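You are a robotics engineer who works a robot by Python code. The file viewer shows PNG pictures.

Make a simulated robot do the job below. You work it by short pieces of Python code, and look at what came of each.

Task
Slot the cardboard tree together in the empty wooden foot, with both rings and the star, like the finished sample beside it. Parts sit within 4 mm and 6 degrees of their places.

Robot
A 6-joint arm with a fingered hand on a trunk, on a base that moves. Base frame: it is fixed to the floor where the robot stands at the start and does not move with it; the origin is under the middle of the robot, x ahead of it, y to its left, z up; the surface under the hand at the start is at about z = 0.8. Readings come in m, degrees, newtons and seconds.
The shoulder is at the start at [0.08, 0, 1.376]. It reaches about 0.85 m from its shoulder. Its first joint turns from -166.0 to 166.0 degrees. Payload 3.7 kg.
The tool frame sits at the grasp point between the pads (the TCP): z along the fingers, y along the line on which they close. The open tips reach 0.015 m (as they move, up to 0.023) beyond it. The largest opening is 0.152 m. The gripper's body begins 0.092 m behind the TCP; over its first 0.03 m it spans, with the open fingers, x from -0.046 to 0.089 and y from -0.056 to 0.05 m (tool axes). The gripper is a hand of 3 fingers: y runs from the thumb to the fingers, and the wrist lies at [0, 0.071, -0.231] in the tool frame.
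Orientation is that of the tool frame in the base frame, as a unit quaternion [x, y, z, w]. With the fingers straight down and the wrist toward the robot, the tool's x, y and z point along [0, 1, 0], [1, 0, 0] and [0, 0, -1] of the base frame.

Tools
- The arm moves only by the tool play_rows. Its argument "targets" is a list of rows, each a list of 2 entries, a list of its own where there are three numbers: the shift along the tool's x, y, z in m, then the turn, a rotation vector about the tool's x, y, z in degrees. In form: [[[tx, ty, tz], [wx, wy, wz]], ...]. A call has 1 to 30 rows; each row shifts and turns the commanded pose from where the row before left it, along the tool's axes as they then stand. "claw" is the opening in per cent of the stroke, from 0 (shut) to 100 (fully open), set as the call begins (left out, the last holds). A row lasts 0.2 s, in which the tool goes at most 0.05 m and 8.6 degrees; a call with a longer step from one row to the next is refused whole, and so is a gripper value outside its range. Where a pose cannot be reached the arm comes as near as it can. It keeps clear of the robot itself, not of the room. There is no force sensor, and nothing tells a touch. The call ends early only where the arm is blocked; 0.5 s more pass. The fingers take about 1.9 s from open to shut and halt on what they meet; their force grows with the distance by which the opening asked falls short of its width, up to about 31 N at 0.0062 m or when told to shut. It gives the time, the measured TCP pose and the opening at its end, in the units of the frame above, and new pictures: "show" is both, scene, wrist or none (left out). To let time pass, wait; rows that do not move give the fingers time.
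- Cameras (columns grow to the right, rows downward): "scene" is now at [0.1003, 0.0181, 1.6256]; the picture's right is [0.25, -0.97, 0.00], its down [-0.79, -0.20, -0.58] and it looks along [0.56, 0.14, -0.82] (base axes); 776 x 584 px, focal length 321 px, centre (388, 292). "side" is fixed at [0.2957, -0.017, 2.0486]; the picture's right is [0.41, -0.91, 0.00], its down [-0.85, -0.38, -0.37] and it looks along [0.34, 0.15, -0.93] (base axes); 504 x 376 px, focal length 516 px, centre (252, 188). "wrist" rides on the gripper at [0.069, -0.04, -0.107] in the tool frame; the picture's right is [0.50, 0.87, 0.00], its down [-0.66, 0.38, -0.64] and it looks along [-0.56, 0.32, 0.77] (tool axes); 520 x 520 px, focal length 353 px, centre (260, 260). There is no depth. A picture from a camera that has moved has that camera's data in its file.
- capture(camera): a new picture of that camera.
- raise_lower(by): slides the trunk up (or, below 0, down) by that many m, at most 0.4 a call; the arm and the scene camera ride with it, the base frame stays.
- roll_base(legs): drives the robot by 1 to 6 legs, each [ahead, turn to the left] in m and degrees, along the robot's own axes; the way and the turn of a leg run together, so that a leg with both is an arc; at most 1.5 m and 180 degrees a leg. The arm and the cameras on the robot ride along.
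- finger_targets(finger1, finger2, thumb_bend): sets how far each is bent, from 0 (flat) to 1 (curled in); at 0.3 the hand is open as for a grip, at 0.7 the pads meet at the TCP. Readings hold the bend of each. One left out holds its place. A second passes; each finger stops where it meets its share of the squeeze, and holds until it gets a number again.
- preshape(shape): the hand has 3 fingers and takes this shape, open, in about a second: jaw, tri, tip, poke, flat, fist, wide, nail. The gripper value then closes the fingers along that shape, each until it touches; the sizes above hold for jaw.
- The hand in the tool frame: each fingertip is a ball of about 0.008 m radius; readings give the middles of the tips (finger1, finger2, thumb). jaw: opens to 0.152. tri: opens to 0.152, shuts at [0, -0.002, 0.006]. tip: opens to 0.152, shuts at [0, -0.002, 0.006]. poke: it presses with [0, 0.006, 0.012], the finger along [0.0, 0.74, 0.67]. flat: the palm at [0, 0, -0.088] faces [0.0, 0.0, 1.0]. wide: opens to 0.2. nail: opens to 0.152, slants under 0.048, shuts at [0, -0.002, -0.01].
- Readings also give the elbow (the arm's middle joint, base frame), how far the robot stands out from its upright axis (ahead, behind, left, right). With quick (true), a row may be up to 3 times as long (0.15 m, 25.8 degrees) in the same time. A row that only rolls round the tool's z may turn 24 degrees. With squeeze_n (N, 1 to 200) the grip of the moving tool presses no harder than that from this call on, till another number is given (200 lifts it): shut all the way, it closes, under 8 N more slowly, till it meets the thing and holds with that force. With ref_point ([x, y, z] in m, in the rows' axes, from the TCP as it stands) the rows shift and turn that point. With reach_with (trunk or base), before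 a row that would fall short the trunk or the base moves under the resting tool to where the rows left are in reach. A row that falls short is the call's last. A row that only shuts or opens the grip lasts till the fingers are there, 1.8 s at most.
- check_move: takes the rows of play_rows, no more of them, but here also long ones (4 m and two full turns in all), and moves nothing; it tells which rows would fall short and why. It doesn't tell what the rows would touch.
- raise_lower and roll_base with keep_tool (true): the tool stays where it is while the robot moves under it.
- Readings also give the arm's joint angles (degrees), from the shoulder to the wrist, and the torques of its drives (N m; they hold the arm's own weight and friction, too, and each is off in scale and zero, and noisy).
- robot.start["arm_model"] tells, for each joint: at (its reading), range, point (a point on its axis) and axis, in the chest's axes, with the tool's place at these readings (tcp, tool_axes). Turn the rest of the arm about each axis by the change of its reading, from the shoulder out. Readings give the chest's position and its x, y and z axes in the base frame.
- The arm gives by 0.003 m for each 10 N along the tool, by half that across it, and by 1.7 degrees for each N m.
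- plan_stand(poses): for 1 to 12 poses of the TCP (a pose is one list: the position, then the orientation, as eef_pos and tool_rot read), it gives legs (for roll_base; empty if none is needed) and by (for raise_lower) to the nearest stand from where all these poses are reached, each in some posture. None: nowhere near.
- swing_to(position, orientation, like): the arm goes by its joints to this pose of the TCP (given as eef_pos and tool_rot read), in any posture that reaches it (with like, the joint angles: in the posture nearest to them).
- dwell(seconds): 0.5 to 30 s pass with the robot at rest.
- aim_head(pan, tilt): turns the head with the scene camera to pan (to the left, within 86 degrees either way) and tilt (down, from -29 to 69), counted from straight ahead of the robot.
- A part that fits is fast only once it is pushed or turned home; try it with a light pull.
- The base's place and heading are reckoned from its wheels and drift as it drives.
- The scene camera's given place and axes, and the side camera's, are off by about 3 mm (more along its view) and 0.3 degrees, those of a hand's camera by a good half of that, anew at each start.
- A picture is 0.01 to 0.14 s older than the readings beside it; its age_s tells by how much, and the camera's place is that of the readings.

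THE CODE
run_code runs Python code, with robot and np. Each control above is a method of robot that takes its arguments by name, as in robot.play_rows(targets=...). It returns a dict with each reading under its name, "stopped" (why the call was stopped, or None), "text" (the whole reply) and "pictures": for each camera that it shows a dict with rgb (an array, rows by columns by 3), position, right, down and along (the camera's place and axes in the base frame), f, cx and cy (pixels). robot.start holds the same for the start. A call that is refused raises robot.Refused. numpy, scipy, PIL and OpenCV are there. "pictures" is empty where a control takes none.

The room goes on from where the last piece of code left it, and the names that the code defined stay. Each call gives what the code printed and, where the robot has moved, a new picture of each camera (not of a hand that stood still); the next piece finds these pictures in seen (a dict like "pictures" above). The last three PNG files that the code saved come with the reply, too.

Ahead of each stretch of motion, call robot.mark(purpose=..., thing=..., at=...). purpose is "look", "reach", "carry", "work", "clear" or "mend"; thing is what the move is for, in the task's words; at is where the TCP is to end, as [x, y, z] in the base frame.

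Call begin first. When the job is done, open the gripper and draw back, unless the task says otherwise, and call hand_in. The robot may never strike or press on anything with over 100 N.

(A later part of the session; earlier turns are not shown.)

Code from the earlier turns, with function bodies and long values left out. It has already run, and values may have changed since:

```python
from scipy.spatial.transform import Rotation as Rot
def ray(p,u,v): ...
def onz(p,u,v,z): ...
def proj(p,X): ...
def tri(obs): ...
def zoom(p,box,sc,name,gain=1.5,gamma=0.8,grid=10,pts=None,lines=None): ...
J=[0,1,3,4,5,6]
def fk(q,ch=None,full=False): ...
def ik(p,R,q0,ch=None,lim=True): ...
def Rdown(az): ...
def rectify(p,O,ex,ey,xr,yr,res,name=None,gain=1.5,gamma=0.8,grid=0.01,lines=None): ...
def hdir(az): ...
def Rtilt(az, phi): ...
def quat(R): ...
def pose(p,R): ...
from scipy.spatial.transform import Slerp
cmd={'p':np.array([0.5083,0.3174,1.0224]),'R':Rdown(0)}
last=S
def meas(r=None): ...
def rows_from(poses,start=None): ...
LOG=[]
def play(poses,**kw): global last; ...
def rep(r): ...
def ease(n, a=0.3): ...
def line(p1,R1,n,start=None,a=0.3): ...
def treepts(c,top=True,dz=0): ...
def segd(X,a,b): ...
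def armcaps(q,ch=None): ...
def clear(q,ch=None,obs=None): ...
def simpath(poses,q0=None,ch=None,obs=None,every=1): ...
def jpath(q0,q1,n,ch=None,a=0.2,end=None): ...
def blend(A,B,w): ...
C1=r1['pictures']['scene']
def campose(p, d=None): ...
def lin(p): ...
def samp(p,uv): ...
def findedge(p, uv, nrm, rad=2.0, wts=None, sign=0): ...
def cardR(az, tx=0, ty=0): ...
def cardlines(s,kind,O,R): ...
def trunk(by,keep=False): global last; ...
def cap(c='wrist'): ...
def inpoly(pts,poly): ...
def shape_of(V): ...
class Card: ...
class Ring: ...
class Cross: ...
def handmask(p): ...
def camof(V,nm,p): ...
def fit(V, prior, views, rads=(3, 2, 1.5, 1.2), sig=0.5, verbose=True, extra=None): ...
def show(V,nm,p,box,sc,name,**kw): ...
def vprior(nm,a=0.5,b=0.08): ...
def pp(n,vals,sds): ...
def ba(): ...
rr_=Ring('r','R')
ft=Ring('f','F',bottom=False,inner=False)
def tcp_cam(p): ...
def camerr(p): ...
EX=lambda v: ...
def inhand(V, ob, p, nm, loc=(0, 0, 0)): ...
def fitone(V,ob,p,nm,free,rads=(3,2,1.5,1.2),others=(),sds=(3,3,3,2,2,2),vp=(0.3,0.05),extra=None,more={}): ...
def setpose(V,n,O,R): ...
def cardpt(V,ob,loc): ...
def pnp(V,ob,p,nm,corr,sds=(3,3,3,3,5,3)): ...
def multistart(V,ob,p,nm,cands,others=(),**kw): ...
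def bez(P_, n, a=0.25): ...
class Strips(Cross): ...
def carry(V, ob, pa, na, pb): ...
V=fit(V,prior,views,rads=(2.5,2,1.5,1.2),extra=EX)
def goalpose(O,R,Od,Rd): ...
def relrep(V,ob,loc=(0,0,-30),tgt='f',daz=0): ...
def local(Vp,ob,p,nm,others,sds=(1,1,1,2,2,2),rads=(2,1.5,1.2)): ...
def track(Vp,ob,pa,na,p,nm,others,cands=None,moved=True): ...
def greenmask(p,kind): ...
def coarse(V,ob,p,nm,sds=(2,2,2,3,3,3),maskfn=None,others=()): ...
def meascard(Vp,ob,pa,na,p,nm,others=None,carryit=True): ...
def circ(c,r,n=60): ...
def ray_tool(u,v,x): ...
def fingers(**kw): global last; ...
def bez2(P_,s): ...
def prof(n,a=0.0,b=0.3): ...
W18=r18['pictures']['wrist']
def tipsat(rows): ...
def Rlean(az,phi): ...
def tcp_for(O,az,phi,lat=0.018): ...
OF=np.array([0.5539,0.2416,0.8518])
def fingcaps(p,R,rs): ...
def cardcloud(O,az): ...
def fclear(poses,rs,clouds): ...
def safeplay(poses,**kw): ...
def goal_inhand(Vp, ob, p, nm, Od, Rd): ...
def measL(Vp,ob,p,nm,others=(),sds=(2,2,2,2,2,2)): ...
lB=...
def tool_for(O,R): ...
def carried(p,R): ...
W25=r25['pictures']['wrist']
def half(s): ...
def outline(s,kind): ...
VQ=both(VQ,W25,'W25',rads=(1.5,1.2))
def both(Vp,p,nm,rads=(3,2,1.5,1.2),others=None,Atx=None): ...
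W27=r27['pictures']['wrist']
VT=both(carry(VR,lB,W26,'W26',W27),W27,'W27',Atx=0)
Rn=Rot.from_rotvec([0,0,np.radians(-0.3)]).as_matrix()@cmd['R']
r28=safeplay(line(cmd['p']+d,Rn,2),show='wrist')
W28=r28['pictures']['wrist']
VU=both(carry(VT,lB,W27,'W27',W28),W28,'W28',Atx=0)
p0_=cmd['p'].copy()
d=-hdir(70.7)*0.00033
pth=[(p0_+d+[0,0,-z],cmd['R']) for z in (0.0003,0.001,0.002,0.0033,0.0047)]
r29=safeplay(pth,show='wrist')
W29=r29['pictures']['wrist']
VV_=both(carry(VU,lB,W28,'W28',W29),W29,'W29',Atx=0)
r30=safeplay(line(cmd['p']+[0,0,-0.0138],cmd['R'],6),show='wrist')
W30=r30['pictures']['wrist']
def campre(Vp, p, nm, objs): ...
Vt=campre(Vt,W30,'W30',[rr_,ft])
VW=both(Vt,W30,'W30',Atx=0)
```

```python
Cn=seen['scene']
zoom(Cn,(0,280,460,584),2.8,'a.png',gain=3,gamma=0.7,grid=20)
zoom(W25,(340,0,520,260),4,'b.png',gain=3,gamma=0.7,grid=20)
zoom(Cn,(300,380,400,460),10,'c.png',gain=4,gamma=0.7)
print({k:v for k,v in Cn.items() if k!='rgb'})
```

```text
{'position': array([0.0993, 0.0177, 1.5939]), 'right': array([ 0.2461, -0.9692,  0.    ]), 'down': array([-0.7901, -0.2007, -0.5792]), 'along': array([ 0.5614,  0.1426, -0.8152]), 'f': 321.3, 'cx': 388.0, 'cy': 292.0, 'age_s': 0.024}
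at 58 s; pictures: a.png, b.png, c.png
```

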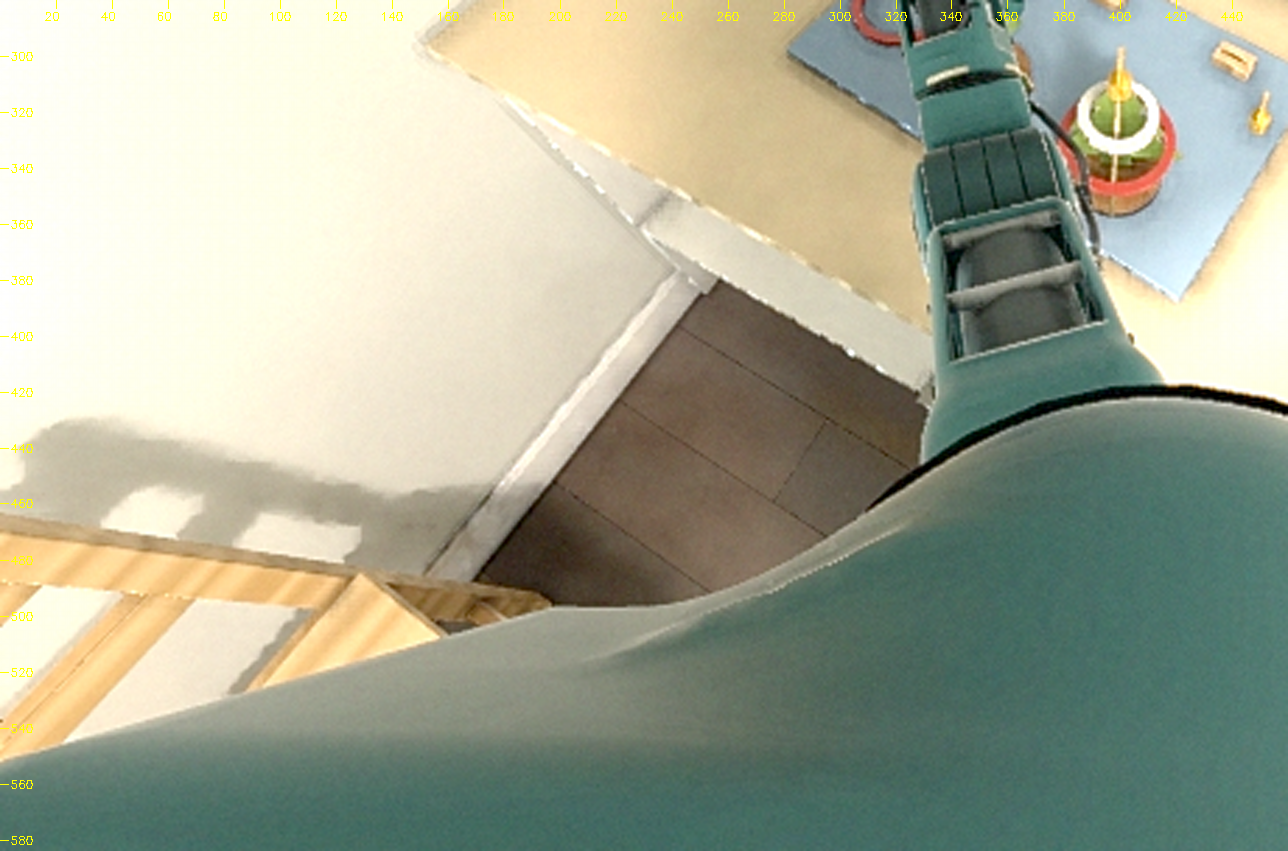

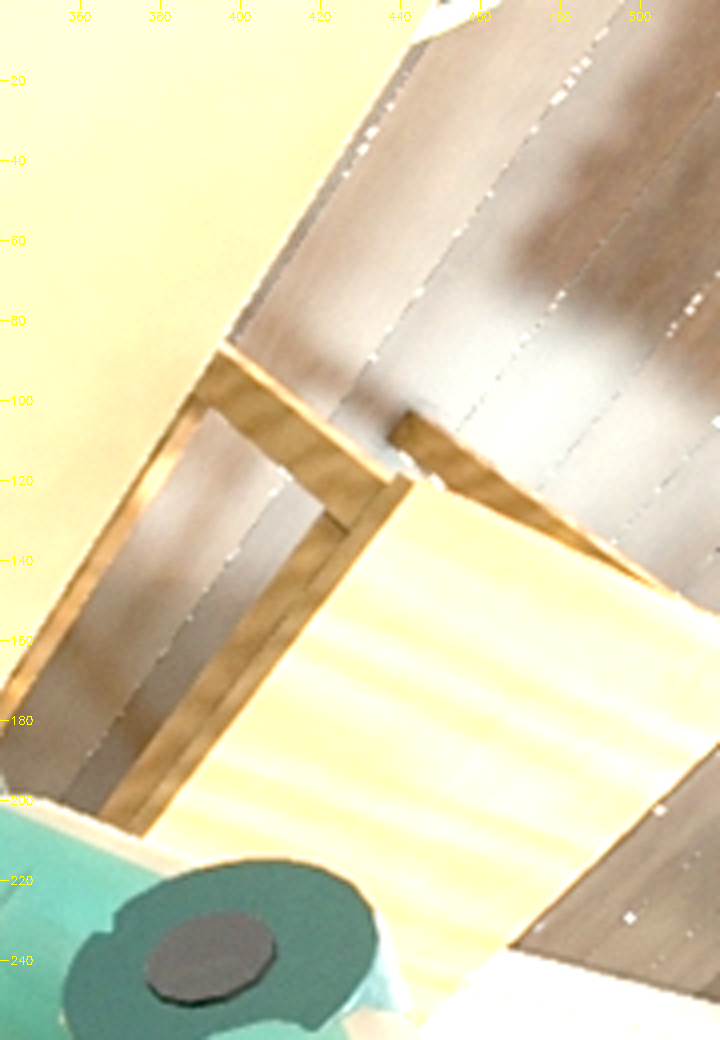

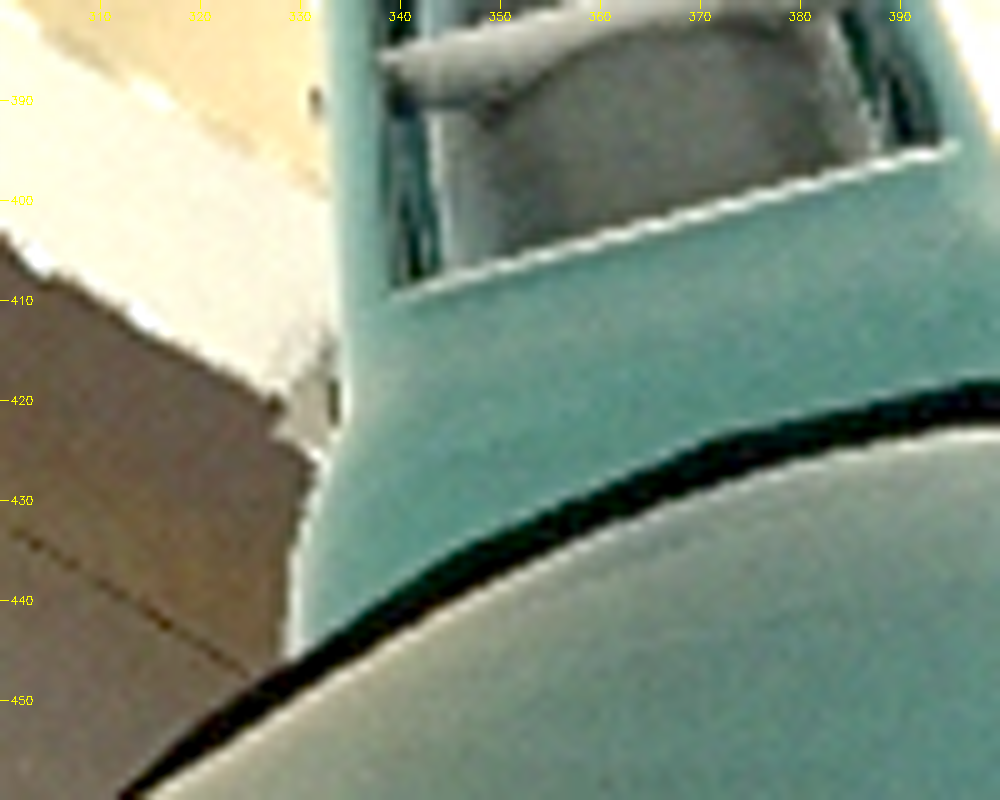

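```python
zoom(C1,(280,370,400,470),9,'a.png',gain=4,gamma=0.7)
zoom(W25,(420,0,520,60),11,'b.png',gain=2,gamma=0.8)
c25=camof(VQ,'W25',W25)
NT=lambda X:(round(X[0]*0.966-X[1]*0.258,3),round(X[0]*0.258+X[1]*0.966,3),round(X[2],3))
for z in (0,0.15,0.3,0.45,0.6): print(z,onz(c25,460,2,z),NT(onz(c25,460,2,z)),NT(onz(c25,444,9,z)),'|',onz(Cn,328,423,z),NT(onz(Cn,328,423,z)))
print('chair feet',onz(c25,441,104,0),onz(c25,394,87,0),onz(Cn,196,495,0),'seat corner',onz(c25,442,120,0.45))
zoom(W18,(380,200,520,300),8,'c.png',gain=2.5)
```

```text
0 [-0.3429  0.2299  0.    ] (np.float64(-0.391), np.float64(0.134), np.float64(0.0)) (np.float64(-0.354), np.float64(0.169), np.float64(0.0)) | [0.3924 0.3842 0.    ] (np.float64(0.28), np.float64(0.472), np.float64(0.0))
0.15 [-0.2246  0.2211  0.15  ] (np.float64(-0.274), np.float64(0.156), np.float64(0.15)) (np.float64(-0.242), np.float64(0.187), np.float64(0.15)) | [0.3648 0.3497 0.15  ] (np.float64(0.262), np.float64(0.432), np.float64(0.15))
0.3 [-0.1064  0.2123  0.3   ] (np.float64(-0.158), np.float64(0.178), np.float64(0.3)) (np.float64(-0.13), np.float64(0.204), np.float64(0.3)) | [0.3372 0.3152 0.3   ] (np.float64(0.244), np.float64(0.392), np.float64(0.3))
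0.45 [0.0118 0.2035 0.45  ] (np.float64(-0.041), np.float64(0.2), np.float64(0.45)) (np.float64(-0.019), np.float64(0.221), np.float64(0.45)) | [0.3096 0.2807 0.45  ] (np.float64(0.227), np.float64(0.351), np.float64(0.45))
0.6 [0.1301 0.1947 0.6   ] (np.float64(0.075), np.float64(0.222), np.float64(0.6)) (np.float64(0.093), np.float64(0.239), np.float64(0.6)) | [0.282  0.2462 0.6   ] (np.float64(0.209), np.float64(0.311), np.float64(0.6))
chair feet [-0.4684  0.5301  0.    ] [-0.2411  0.4939  0.    ] [-0.0152  0.8206  0.    ] seat corner [-0.0916  0.4234  0.45  ]
at 58 s; pictures: a.png, b.png, c.png
```

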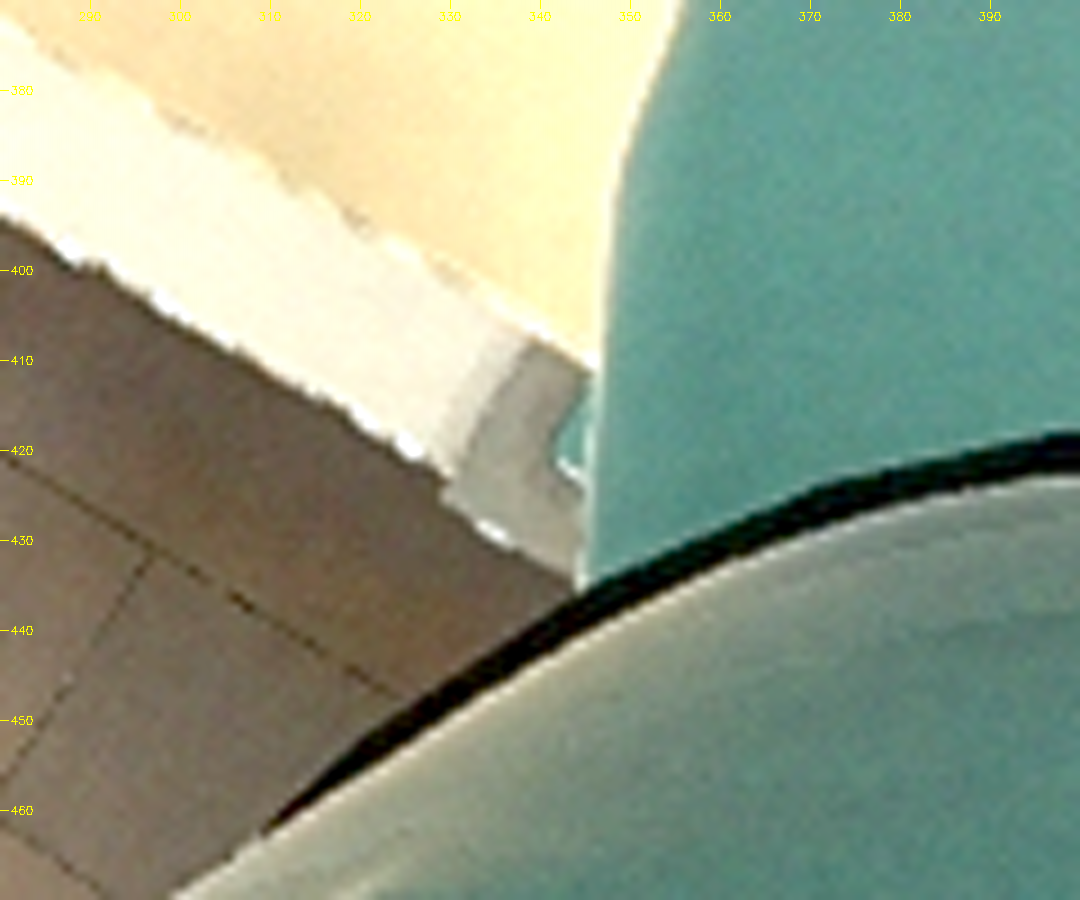

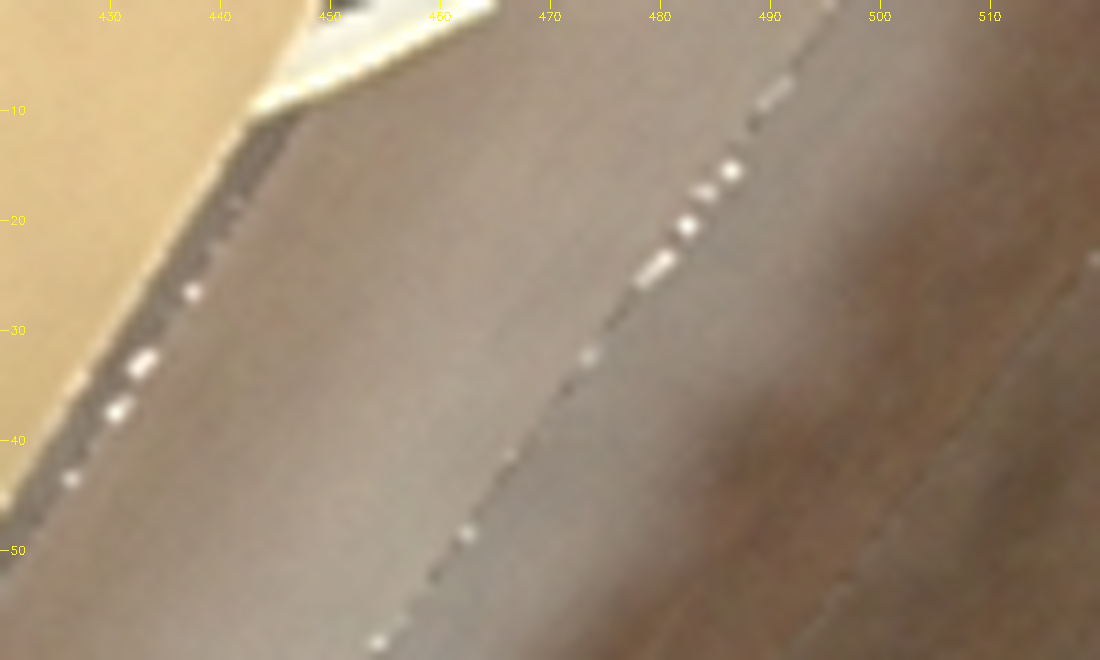

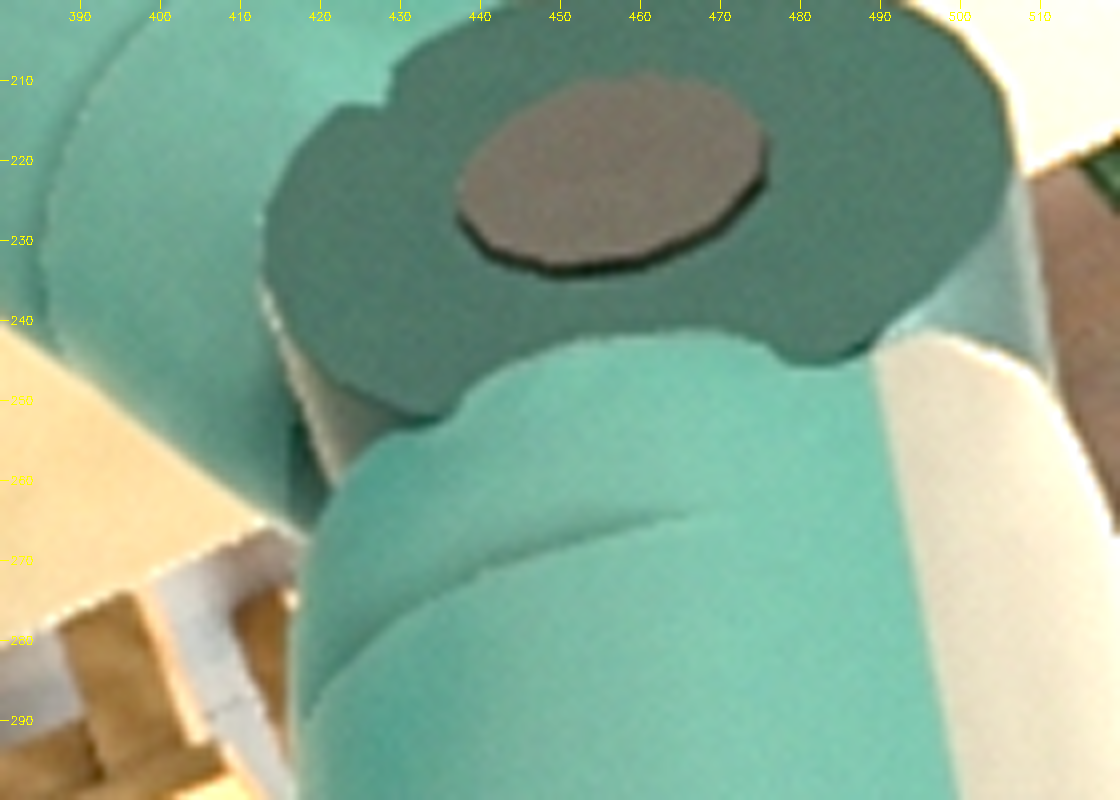

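```python
TREE=np.array([0.5538,0.2413])
OB_S=treepts([0.4878,0.0888]);OB_T=treepts(TREE,top=False,dz=0.007)
def best(p,dx,zs,azs,obs,tilt=0):
    out=[]
    for zc in zs:
        for az in azs:
            ch=np.array([dx,0,zc]);q,e=ik(np.array(p),Rdown(az),[-20,55,0,50,-15,-70,-150],ch)
            if e<0.5 and q[3]>24 and q[5]>-113 and q[6]>-168:
                C=armcaps(q,ch)[:4];c=[min(segd(X,a,b)-r for a,b,r in C) for X in obs]
                out.append((round(min(c),3),round(zc,2),az,np.round(q[J]).astype(int).tolist(),np.round(c,3).tolist()))
    return out
zs=np.arange(1.14,1.42,0.02)
for dx in (0.03,0.045,0.06):
    print('dx',dx)
    for nm,p,azs,obs in [('white',(0.7104,0.2577,0.826),(170,180,186),[OB_S,OB_T]),('red',(0.625,0.3634,0.826),(180,190,197),[OB_S,OB_T]),('hover',(*TREE,1.01),(180,190),[OB_S]),('redplace',(*TREE,0.889),(180,190),[OB_S]),('star',(0.575,-0.033,0.845),(150,160),[OB_S]),('starhover',(*TREE,1.03),(170,190),[OB_S])]:
        o=best(p,dx,zs,azs,obs)
        print(' ',nm,max(o) if o else None,'z range',(min(x[1] for x in o),max(x[1] for x in o)) if o else '')
```

```text
dx 0.03
  white (np.float64(0.026), np.float64(1.2), 186, [-25, 65, 26, -15, -54, -156], [0.026, 0.026]) z range (np.float64(1.14), np.float64(1.2))
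  red (np.float64(0.065), np.float64(1.24), 180, [-39, 60, 28, -29, -58, -132], [0.11, 0.065]) z range (np.float64(1.14), np.float64(1.26))
  hover (np.float64(0.143), np.float64(1.42), 180, [-33, 30, 90, -21, -85, -152], [0.143]) z range (np.float64(1.24), np.float64(1.42))
  redplace (np.float64(0.099), np.float64(1.42), 180, [-33, 26, 70, -23, -63, -142], [0.099]) z range (np.float64(1.14), np.float64(1.42))
  star (np.float64(0.054), np.float64(1.42), 160, [1, 18, 74, -15, -54, -156], [0.054]) z range (np.float64(1.14), np.float64(1.42))
  starhover (np.float64(0.153), np.float64(1.42), 170, [-34, 32, 90, -27, -91, -144], [0.153]) z range (np.float64(1.26), np.float64(1.42))
dx 0.045
  white (np.float64(0.032), np.float64(1.24), 180, [-27, 62, 25, -22, -52, -145], [0.039, 0.032]) z range (np.float64(1.14), np.float64(1.24))
  red (np.float64(0.064), np.float64(1.26), 180, [-40, 56, 33, -29, -60, -132], [0.105, 0.064]) z range (np.float64(1.14), np.float64(1.3))
  hover (np.float64(0.137), np.float64(1.42), 180, [-34, 28, 94, -21, -87, -151], [0.137]) z range (np.float64(1.26), np.float64(1.42))
  redplace (np.float64(0.099), np.float64(1.42), 180, [-34, 23, 74, -23, -65, -142], [0.099]) z range (np.float64(1.14), np.float64(1.42))
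  star (np.float64(0.054), np.float64(1.42), 160, [1, 15, 78, -15, -55, -157], [0.054]) z range (np.float64(1.14), np.float64(1.42))
  starhover (np.float64(0.147), np.float64(1.42), 170, [-35, 30, 94, -27, -93, -144], [0.147]) z range (np.float64(1.28), np.float64(1.42))
dx 0.06
  white (np.float64(0.036), np.float64(1.28), 186, [-27, 56, 28, -18, -47, -152], [0.039, 0.036]) z range (np.float64(1.14), np.float64(1.28))
  red (np.float64(0.065), np.float64(1.3), 180, [-41, 54, 28, -32, -54, -126], [0.113, 0.065]) z range (np.float64(1.14), np.float64(1.32))
  hover (np.float64(0.132), np.float64(1.42), 180, [-35, 26, 97, -22, -88, -151], [0.132]) z range (np.float64(1.26), np.float64(1.42))
  redplace (np.float64(0.097), np.float64(1.42), 180, [-35, 21, 78, -24, -66, -142], [0.097]) z range (np.float64(1.14), np.float64(1.42))
  star (np.float64(0.053), np.float64(1.42), 160, [1, 12, 82, -14, -56, -157], [0.053]) z range (np.float64(1.14), np.float64(1.42))
  starhover (np.float64(0.142), np.float64(1.42), 170, [-36, 29, 97, -28, -95, -144], [0.142]) z range (np.float64(1.28), np.float64(1.42))
at 58 s; pictures: none, as the robot has not moved
```

```python
robot.mark(purpose='clear',thing='light green cardboard tree half',at=[0.54,0.246,1.0])
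r31=fingers(finger1=0.38,finger2=0.38,thumb_bend=0.36)
p0_=cmd['p'].copy();R0_=cmd['R'].copy();RR=Rdown(185);end=np.array([0.623-0.05,0.3625,1.0])
up=[(p0_+[0,0,z],R0_) for z in (0.006,0.022,0.046,0.070)]
n=11;B=bez2([p0_+[0,0,0.07],p0_+[0,0,0.125],[0.553,0.29,1.03],end],prof(n))
sl=Slerp([0,1],Rot.from_matrix([R0_,RR]));u=np.clip((np.arange(1,n+1)-1)/(n-2.0),0,1)
pth=up+[(b,sl(x).as_matrix()) for b,x in zip(B,u)]
simpath(pth,every=3)
TC=np.r_[cardcloud(OF,70.7),cardcloud(OF,160.7)]
for rs in [(0.03,0.03,0.075),(0.07,0.07,0.078)]: print(fclear(pth,rs,{'tree':TC,'sample':OB_S}))
```

```text
stopped None t 59.3 pos [0.5402 0.2442 0.905 ] err mm [ 1.1 -1.4  0. ] rot err [ 0.14 -0.13  0.09] w 0.0852
 q [-29.4, 40.7, 0.0, 65.2, -20.2, -87.8, -133.4] chest [0.0002, 0.0005, 1.3436] tips [[0.0325, 0.0187, 0.012], [-0.0323, 0.0193, 0.0106], [-0.0001, -0.0764, 0.0062]] bend [0.53, 0.53, 0.37] tq [-0.39, 12.51, -1.12, 4.07, -0.28, 0.33, 0.0]
0 [0.539 0.246 0.911] [ -30.   41.   66.  -20.  -89. -134.] err 0.0 clear obs 0.076 wall 0.183
3 [0.539 0.246 0.975] [ -30.   44.   74.  -21.  -99. -137.] err 0.0 clear obs 0.104 wall 0.183
6 [0.545 0.264 1.015] [ -32.   48.   76.  -21. -101. -142.] err 0.0 clear obs 0.139 wall 0.189
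9 [0.558 0.308 1.018] [ -36.   51.   69.  -22.  -93. -144.] err 0.0 clear obs 0.161 wall 0.191
12 [0.569 0.35  1.005] [ -39.   53.   60.  -22.  -81. -146.] err 0.0 clear obs 0.178 wall 0.189
14 [0.573 0.362 1.   ] [ -40.   54.   57.  -22.  -78. -147.] err 0.0 clear obs 0.183 wall 0.189
{'tree': [5, 8, 15, 24, 29, 32, 35, 37, 41, 46, 53, 61, 70, 75, 78], 'sample': [78, 82, 83, 87, 94, 104, 118, 132, 144, 156, 167, 179, 189, 196, 200]}
{'tree': [6, 11, 17, 30, 36, 44, 53, 57, 49, 42, 39, 39, 42, 44, 47], 'sample': [62, 67, 74, 77, 80, 87, 97, 110, 123, 136, 149, 162, 173, 181, 185]}
at 59 s; pictures: scene, wrist, side
```

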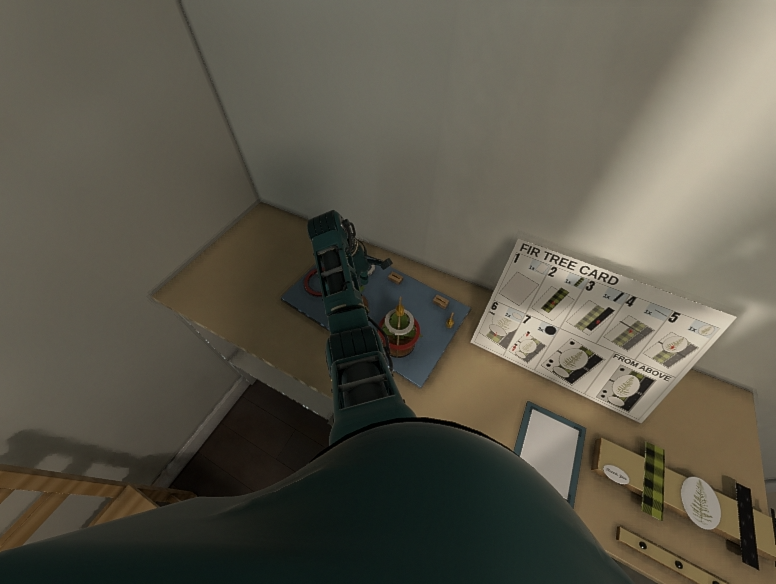

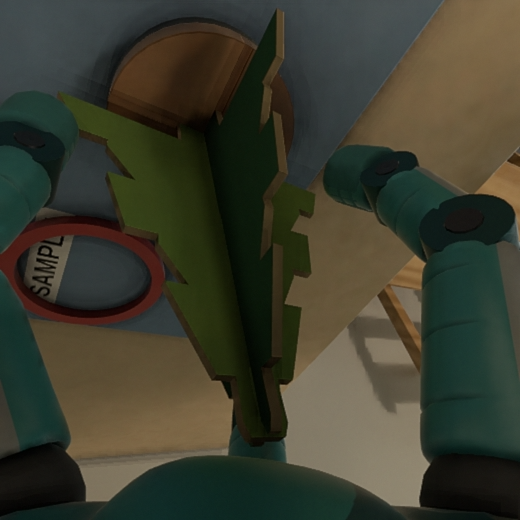

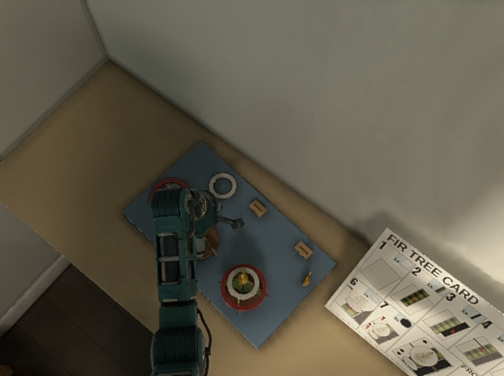

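```python
robot.mark(purpose='reach',thing='red ring',at=[0.625,0.363,0.826])
r32=safeplay(pth,show='wrist');W32=r32['pictures']['wrist'];camerr(W32)
zoom(W32,(0,0,520,520),2.2,'a.png',gain=2,grid=20)
```

```text
stopped None t 62.8 pos [0.5739 0.361  0.9993] err mm [ 0.9 -1.5 -0.7] rot err [ 0.08 -0.08 -0.22] w 0.108
 q [-40.0, 53.8, 0.0, 57.0, -22.4, -77.3, -146.6] chest [0.0002, 0.0006, 1.3436] tips [[0.0606, 0.0344, 0.0061], [-0.0598, 0.0338, 0.0065], [-0.0003, -0.0724, 0.0061]] bend [0.38, 0.38, 0.37] tq [0.65, 14.24, -1.04, 4.45, -0.44, 0.81, 0.04]
cam-derived tcp [0.5752 0.3626 0.9986] minus cmd mm [ 2.21  0.13 -1.42] rot [-0.21 -0.1  -0.07]
at 63 s; pictures: scene, wrist, side, a.png
```

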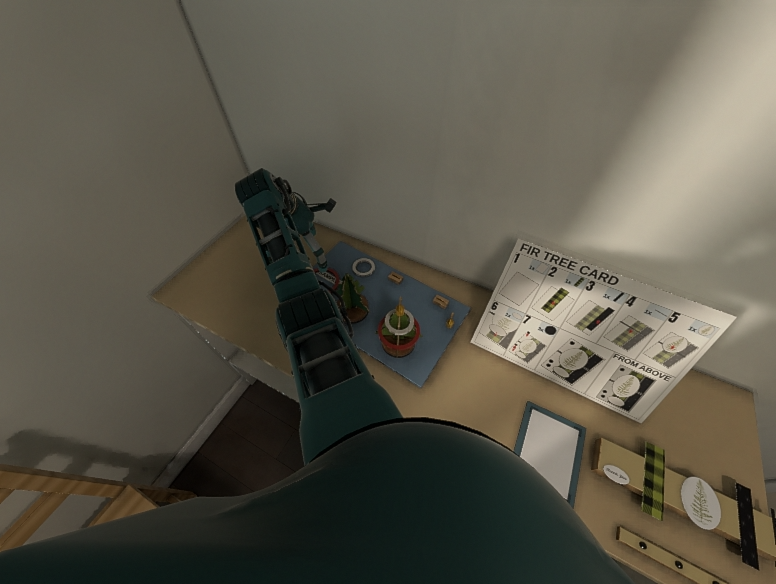

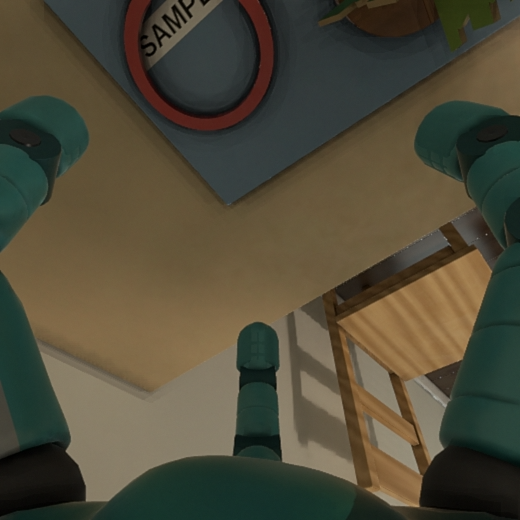

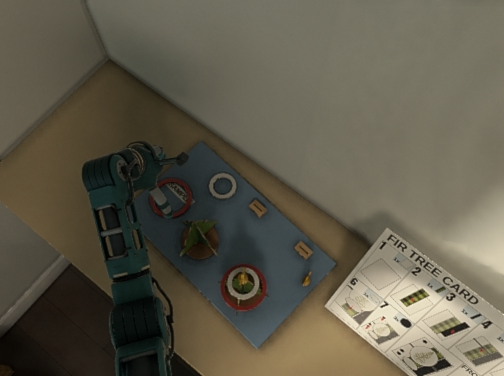

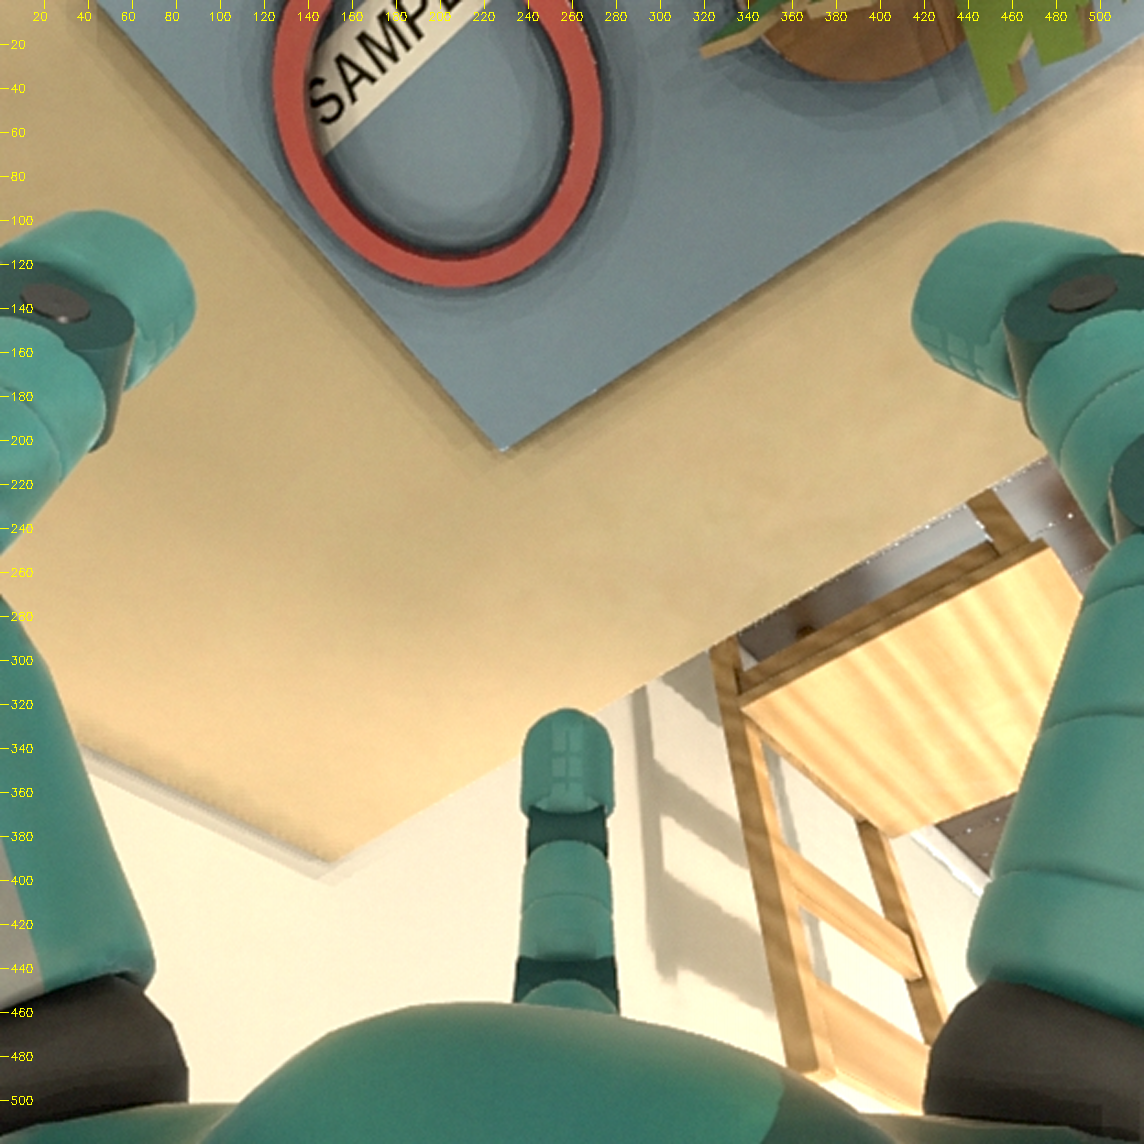

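```python
pb=meas()[0];cb=np.array(last['chest position'])
r33=robot.roll_base(legs=[[0.05,0]]);print(r33['text']);last=r33;LOG.append(r33)
```

```text
t: 64.3
eef_pos: [0.6233, 0.3626, 0.9988]
tool_rot: [0.736, -0.677, 0.0, -0.001]
grip_width: 0.108
shape: fingers
bend: [0.38, 0.38, 0.37]
fingertips: [[0.0606, 0.0344, 0.0061], [-0.0598, 0.0338, 0.0065], [-0.0003, -0.0724, 0.0061]]
joint angles: [-40.0, 53.8, 0.0, 56.9, -22.4, -77.3, -146.5]
joint torques: [-0.14, 14.47, -1.22, 4.39, -0.42, 0.61, -0.02]
elbow: [0.3578, 0.1887, 1.1685]
trunk travel left (down, up): [-0.704, 0.136]
robot x, y, heading: [0.0464, 0.0006, 0.1]
stands out: [0.662, 0.268, 0.437, 0.304]
chest position: [0.049, 0.0013, 1.3432]
chest axes: [[1.0, 0.0005, -0.0003], [-0.0005, 1.0, -0.0003], [0.0003, 0.0003, 1.0]]
head pan, tilt: [14.2, 54.6]
at 64 s; pictures: scene, wrist, side
```

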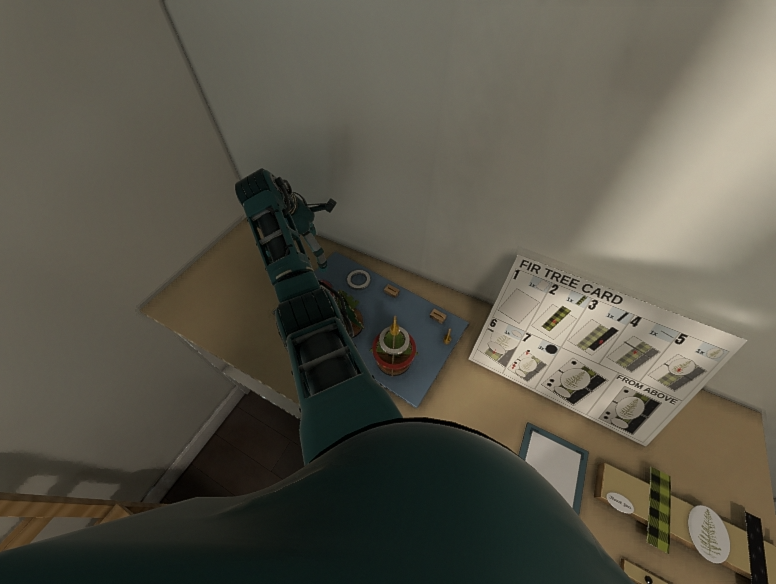

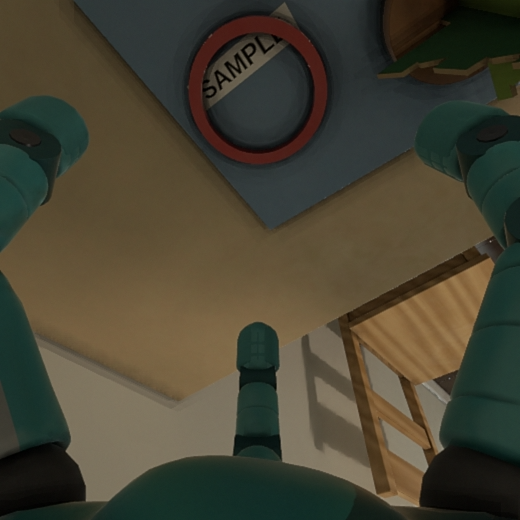

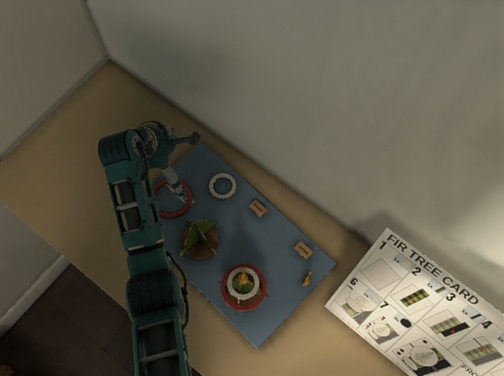

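```python
cmd['p']=cmd['p']+np.array([0.049,0.0010,0])
z=tipsat([[[0,0,0],[0,0,0]]]);print('cmd check',(z-np.array(last['fingertips'])@cmd['R'].T).mean(0),cmd['p'])
ch=np.array(last['chest position'])+[0,0,-0.093]
ps=[(np.array([0.623,0.3635,zz]),RR) for zz in (0.907,0.86,0.826)]
simpath(ps,ch=ch,obs=np.r_[OB_S,OB_T]);print(fclear(ps,(0.073,0.073,0.073),{'tree':TC}))
simpath([(np.array([0.7104,0.2577,0.826]),Rdown(184)),(np.array([0.554,0.2413,1.003]),Rdown(184))],ch=ch,obs=np.r_[OB_S,OB_T])
r34=trunk(-0.093);W34=cap();camerr(W34)
def measring(Vp,ob,p,nm,sds=(4,4,2,0,0.3,0.3),others=(),rads=(6,4,3,2,1.5,1.2),vp=(0.3,0.05)):
    VV=dict(Vp);pr={**vprior(nm,*vp),**pp(ob.n,[VV.get(ob.n+k,0) for k in['x','y','z','az','tx','ty']],sds)}
    VV=fit(VV,pr,{nm:(p,[ob]+list(others))},rads=rads);a,b=inhand(VV,ob,p,nm);print('top centre in hand',a*1000,'normal',b[:,2]);return VV
VX=measring(V,rr_,W34,'W34')
show(VX,'W34',W34,(100,0,420,300),3.6,'a.png',gain=2)
```

```text
cmd check [0.6236 0.3614 1.0002] [0.622  0.3635 1.    ]
0 [0.623 0.364 0.907] [ -40.   54.   57.  -22.  -77. -147.] err 0.0 clear obs 0.091 wall 0.141
1 [0.623 0.364 0.86 ] [ -40.   52.   51.  -23.  -70. -143.] err 0.0 clear obs 0.070 wall 0.141
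2 [0.623 0.364 0.826] [ -40.   52.   44.  -24.  -63. -140.] err 0.0 clear obs 0.053 wall 0.141
{'tree': [21, 8, 7]}
0 [0.71  0.258 0.826] [ -26.   59.   29.  -18.  -51. -151.] err 0.0 clear obs 0.031 wall 0.032
1 [0.554 0.241 1.003] [ -34.   44.  105.  -20. -112. -164.] err 0.0 clear obs 0.068 wall 0.180
stopped None t 66.0 pos [0.6239 0.3606 0.9078] err mm [ 1.9 -2.9  0.8] rot err [ 0.01 -0.16 -0.22] w 0.108
 q [-40.0, 53.9, 0.0, 56.9, -22.4, -77.4, -146.5] chest [0.048, -0.0001, 1.2505] tips [[0.0606, 0.0344, 0.0061], [-0.0598, 0.0338, 0.0065], [-0.0003, -0.0724, 0.0061]] bend [0.38, 0.38, 0.37] tq [0.61, 14.1, -0.9, 4.34, -0.48, 0.84, 0.06]
cam-derived tcp [0.625  0.3628 0.907 ] minus cmd mm [ 3.05 -0.66  0.04] rot [-0.04 -0.15 -0.2 ]
W34/r n491 0.18
rx 626.27(0.35), ry 363.07(0.35), rz 819.29(0.32), rtx 0.12(0.12), rty 0.00(0.12)
top centre in hand [-0.214  -1.0262 87.7534] normal [ 0.0031 -0.0023 -1.    ]
at 66 s; pictures: scene, wrist, side, a.png
```

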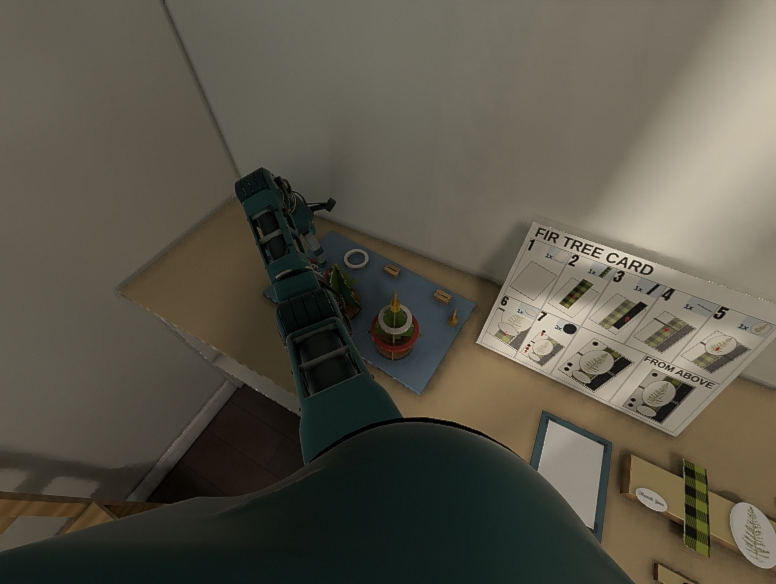

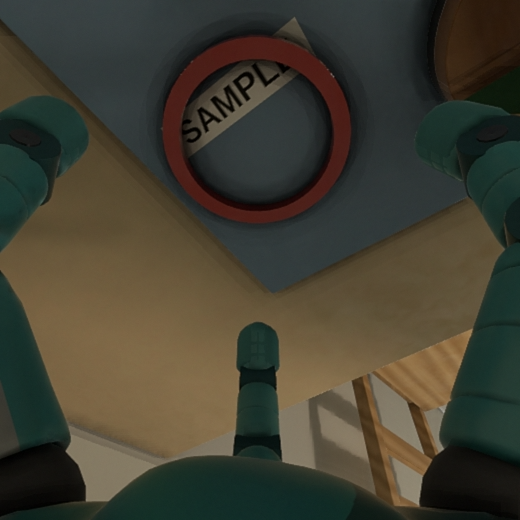

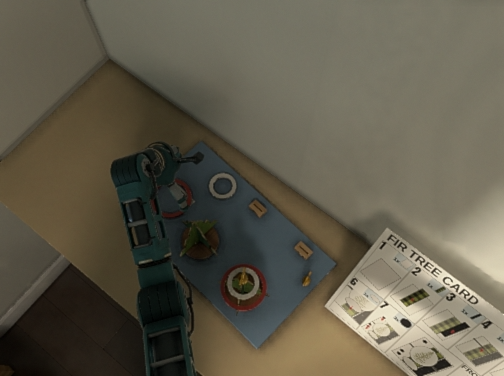

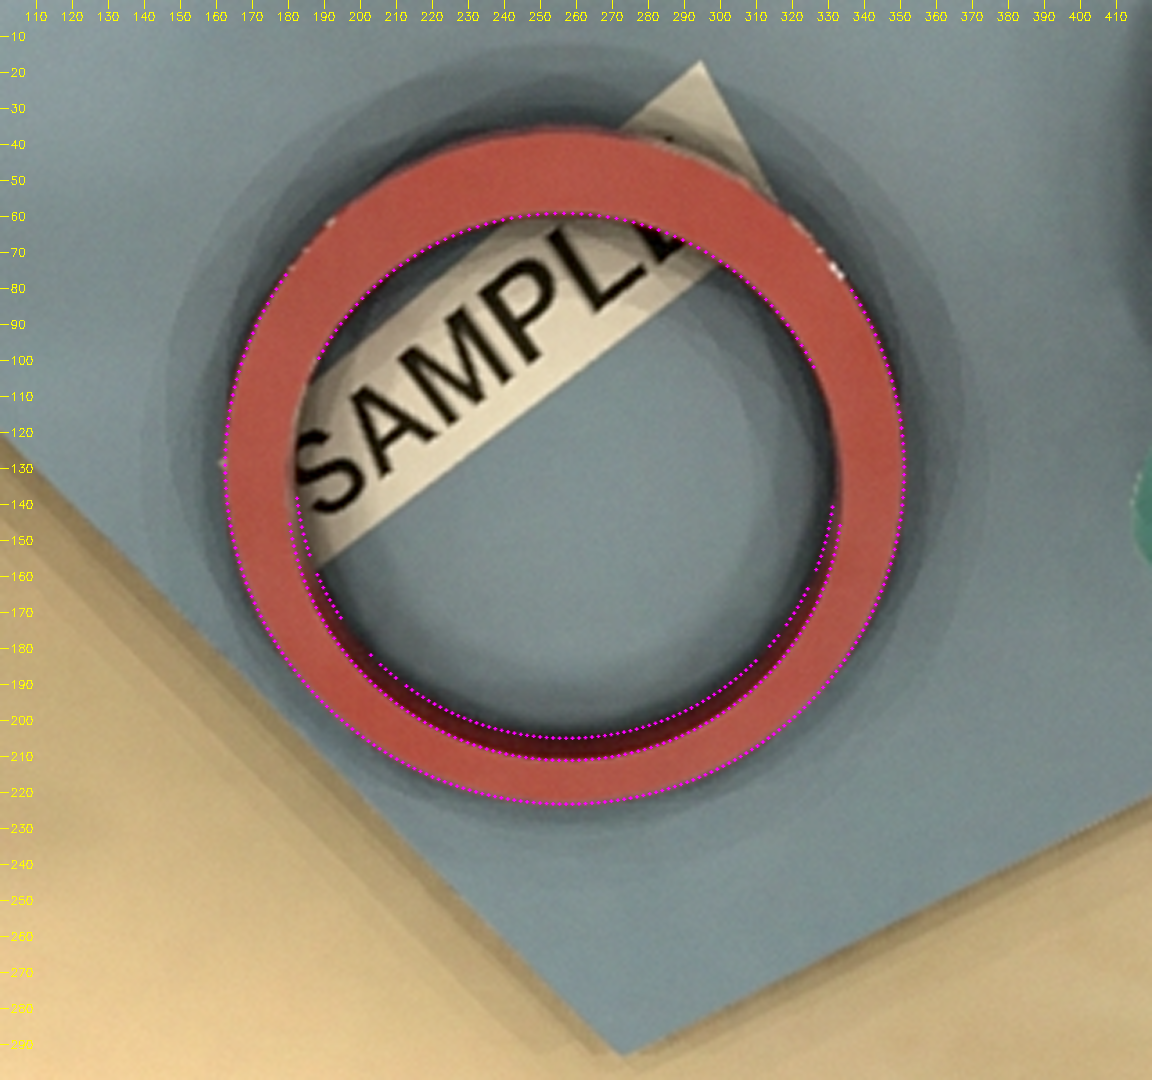

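```python
a,b=inhand(VX,rr_,W34,'W34')
RR=Rdown(197)
tgt=cmd['p']+cmd['R']@(a-[0,0,0.019])
pth=line(tgt,RR,7);print(fclear([(p+[0.003,0,0],R) for p,R in pth]+[(tgt+[0.003,0,-0.013],RR)],(0.07,0.07,0.07),{'tree':TC}))
r35=safeplay(pth,claw=80,squeeze_n=12,show='wrist');W35=r35['pictures']['wrist'];camerr(W35)
VY=measring(VX,rr_,W35,'W35',sds=(2,2,2,0,0.3,0.3))
show(VY,'W35',W35,(0,0,520,400),2.4,'a.png',gain=2,grid=20)
```

```text
{'tree': [25, 21, 21, 21, 23, 24, 25, 25]}
stopped None t 67.6 pos [0.6239 0.3625 0.8373] err mm [ 0.9 -1.3 -0.9] rot err [-0.25  0.04 -0.33] w 0.1221
 q [-38.6, 49.8, 0.0, 50.3, -15.7, -63.2, -155.7] chest [0.0483, 0.0001, 1.2505] tips [[0.0606, 0.0344, 0.0061], [-0.0594, 0.0342, 0.006], [0.0, -0.0695, 0.0066]] bend [0.38, 0.38, 0.38] tq [-0.23, 14.06, -1.34, 4.52, -0.3, 0.95, -0.1]
cam-derived tcp [0.6237 0.3629 0.8376] minus cmd mm [ 0.75 -0.88 -0.63] rot [-0.09  0.   -0.29]
W35/r n845 0.29
rx 624.83(0.32), ry 363.32(0.32), rz 820.27(0.31), rtx 0.02(0.07), rty -0.18(0.07)
top centre in hand [-0.1033 -1.1352 17.332 ] normal [ 0.0008  0.0036 -1.    ]
at 68 s; pictures: scene, wrist, side, a.png
```

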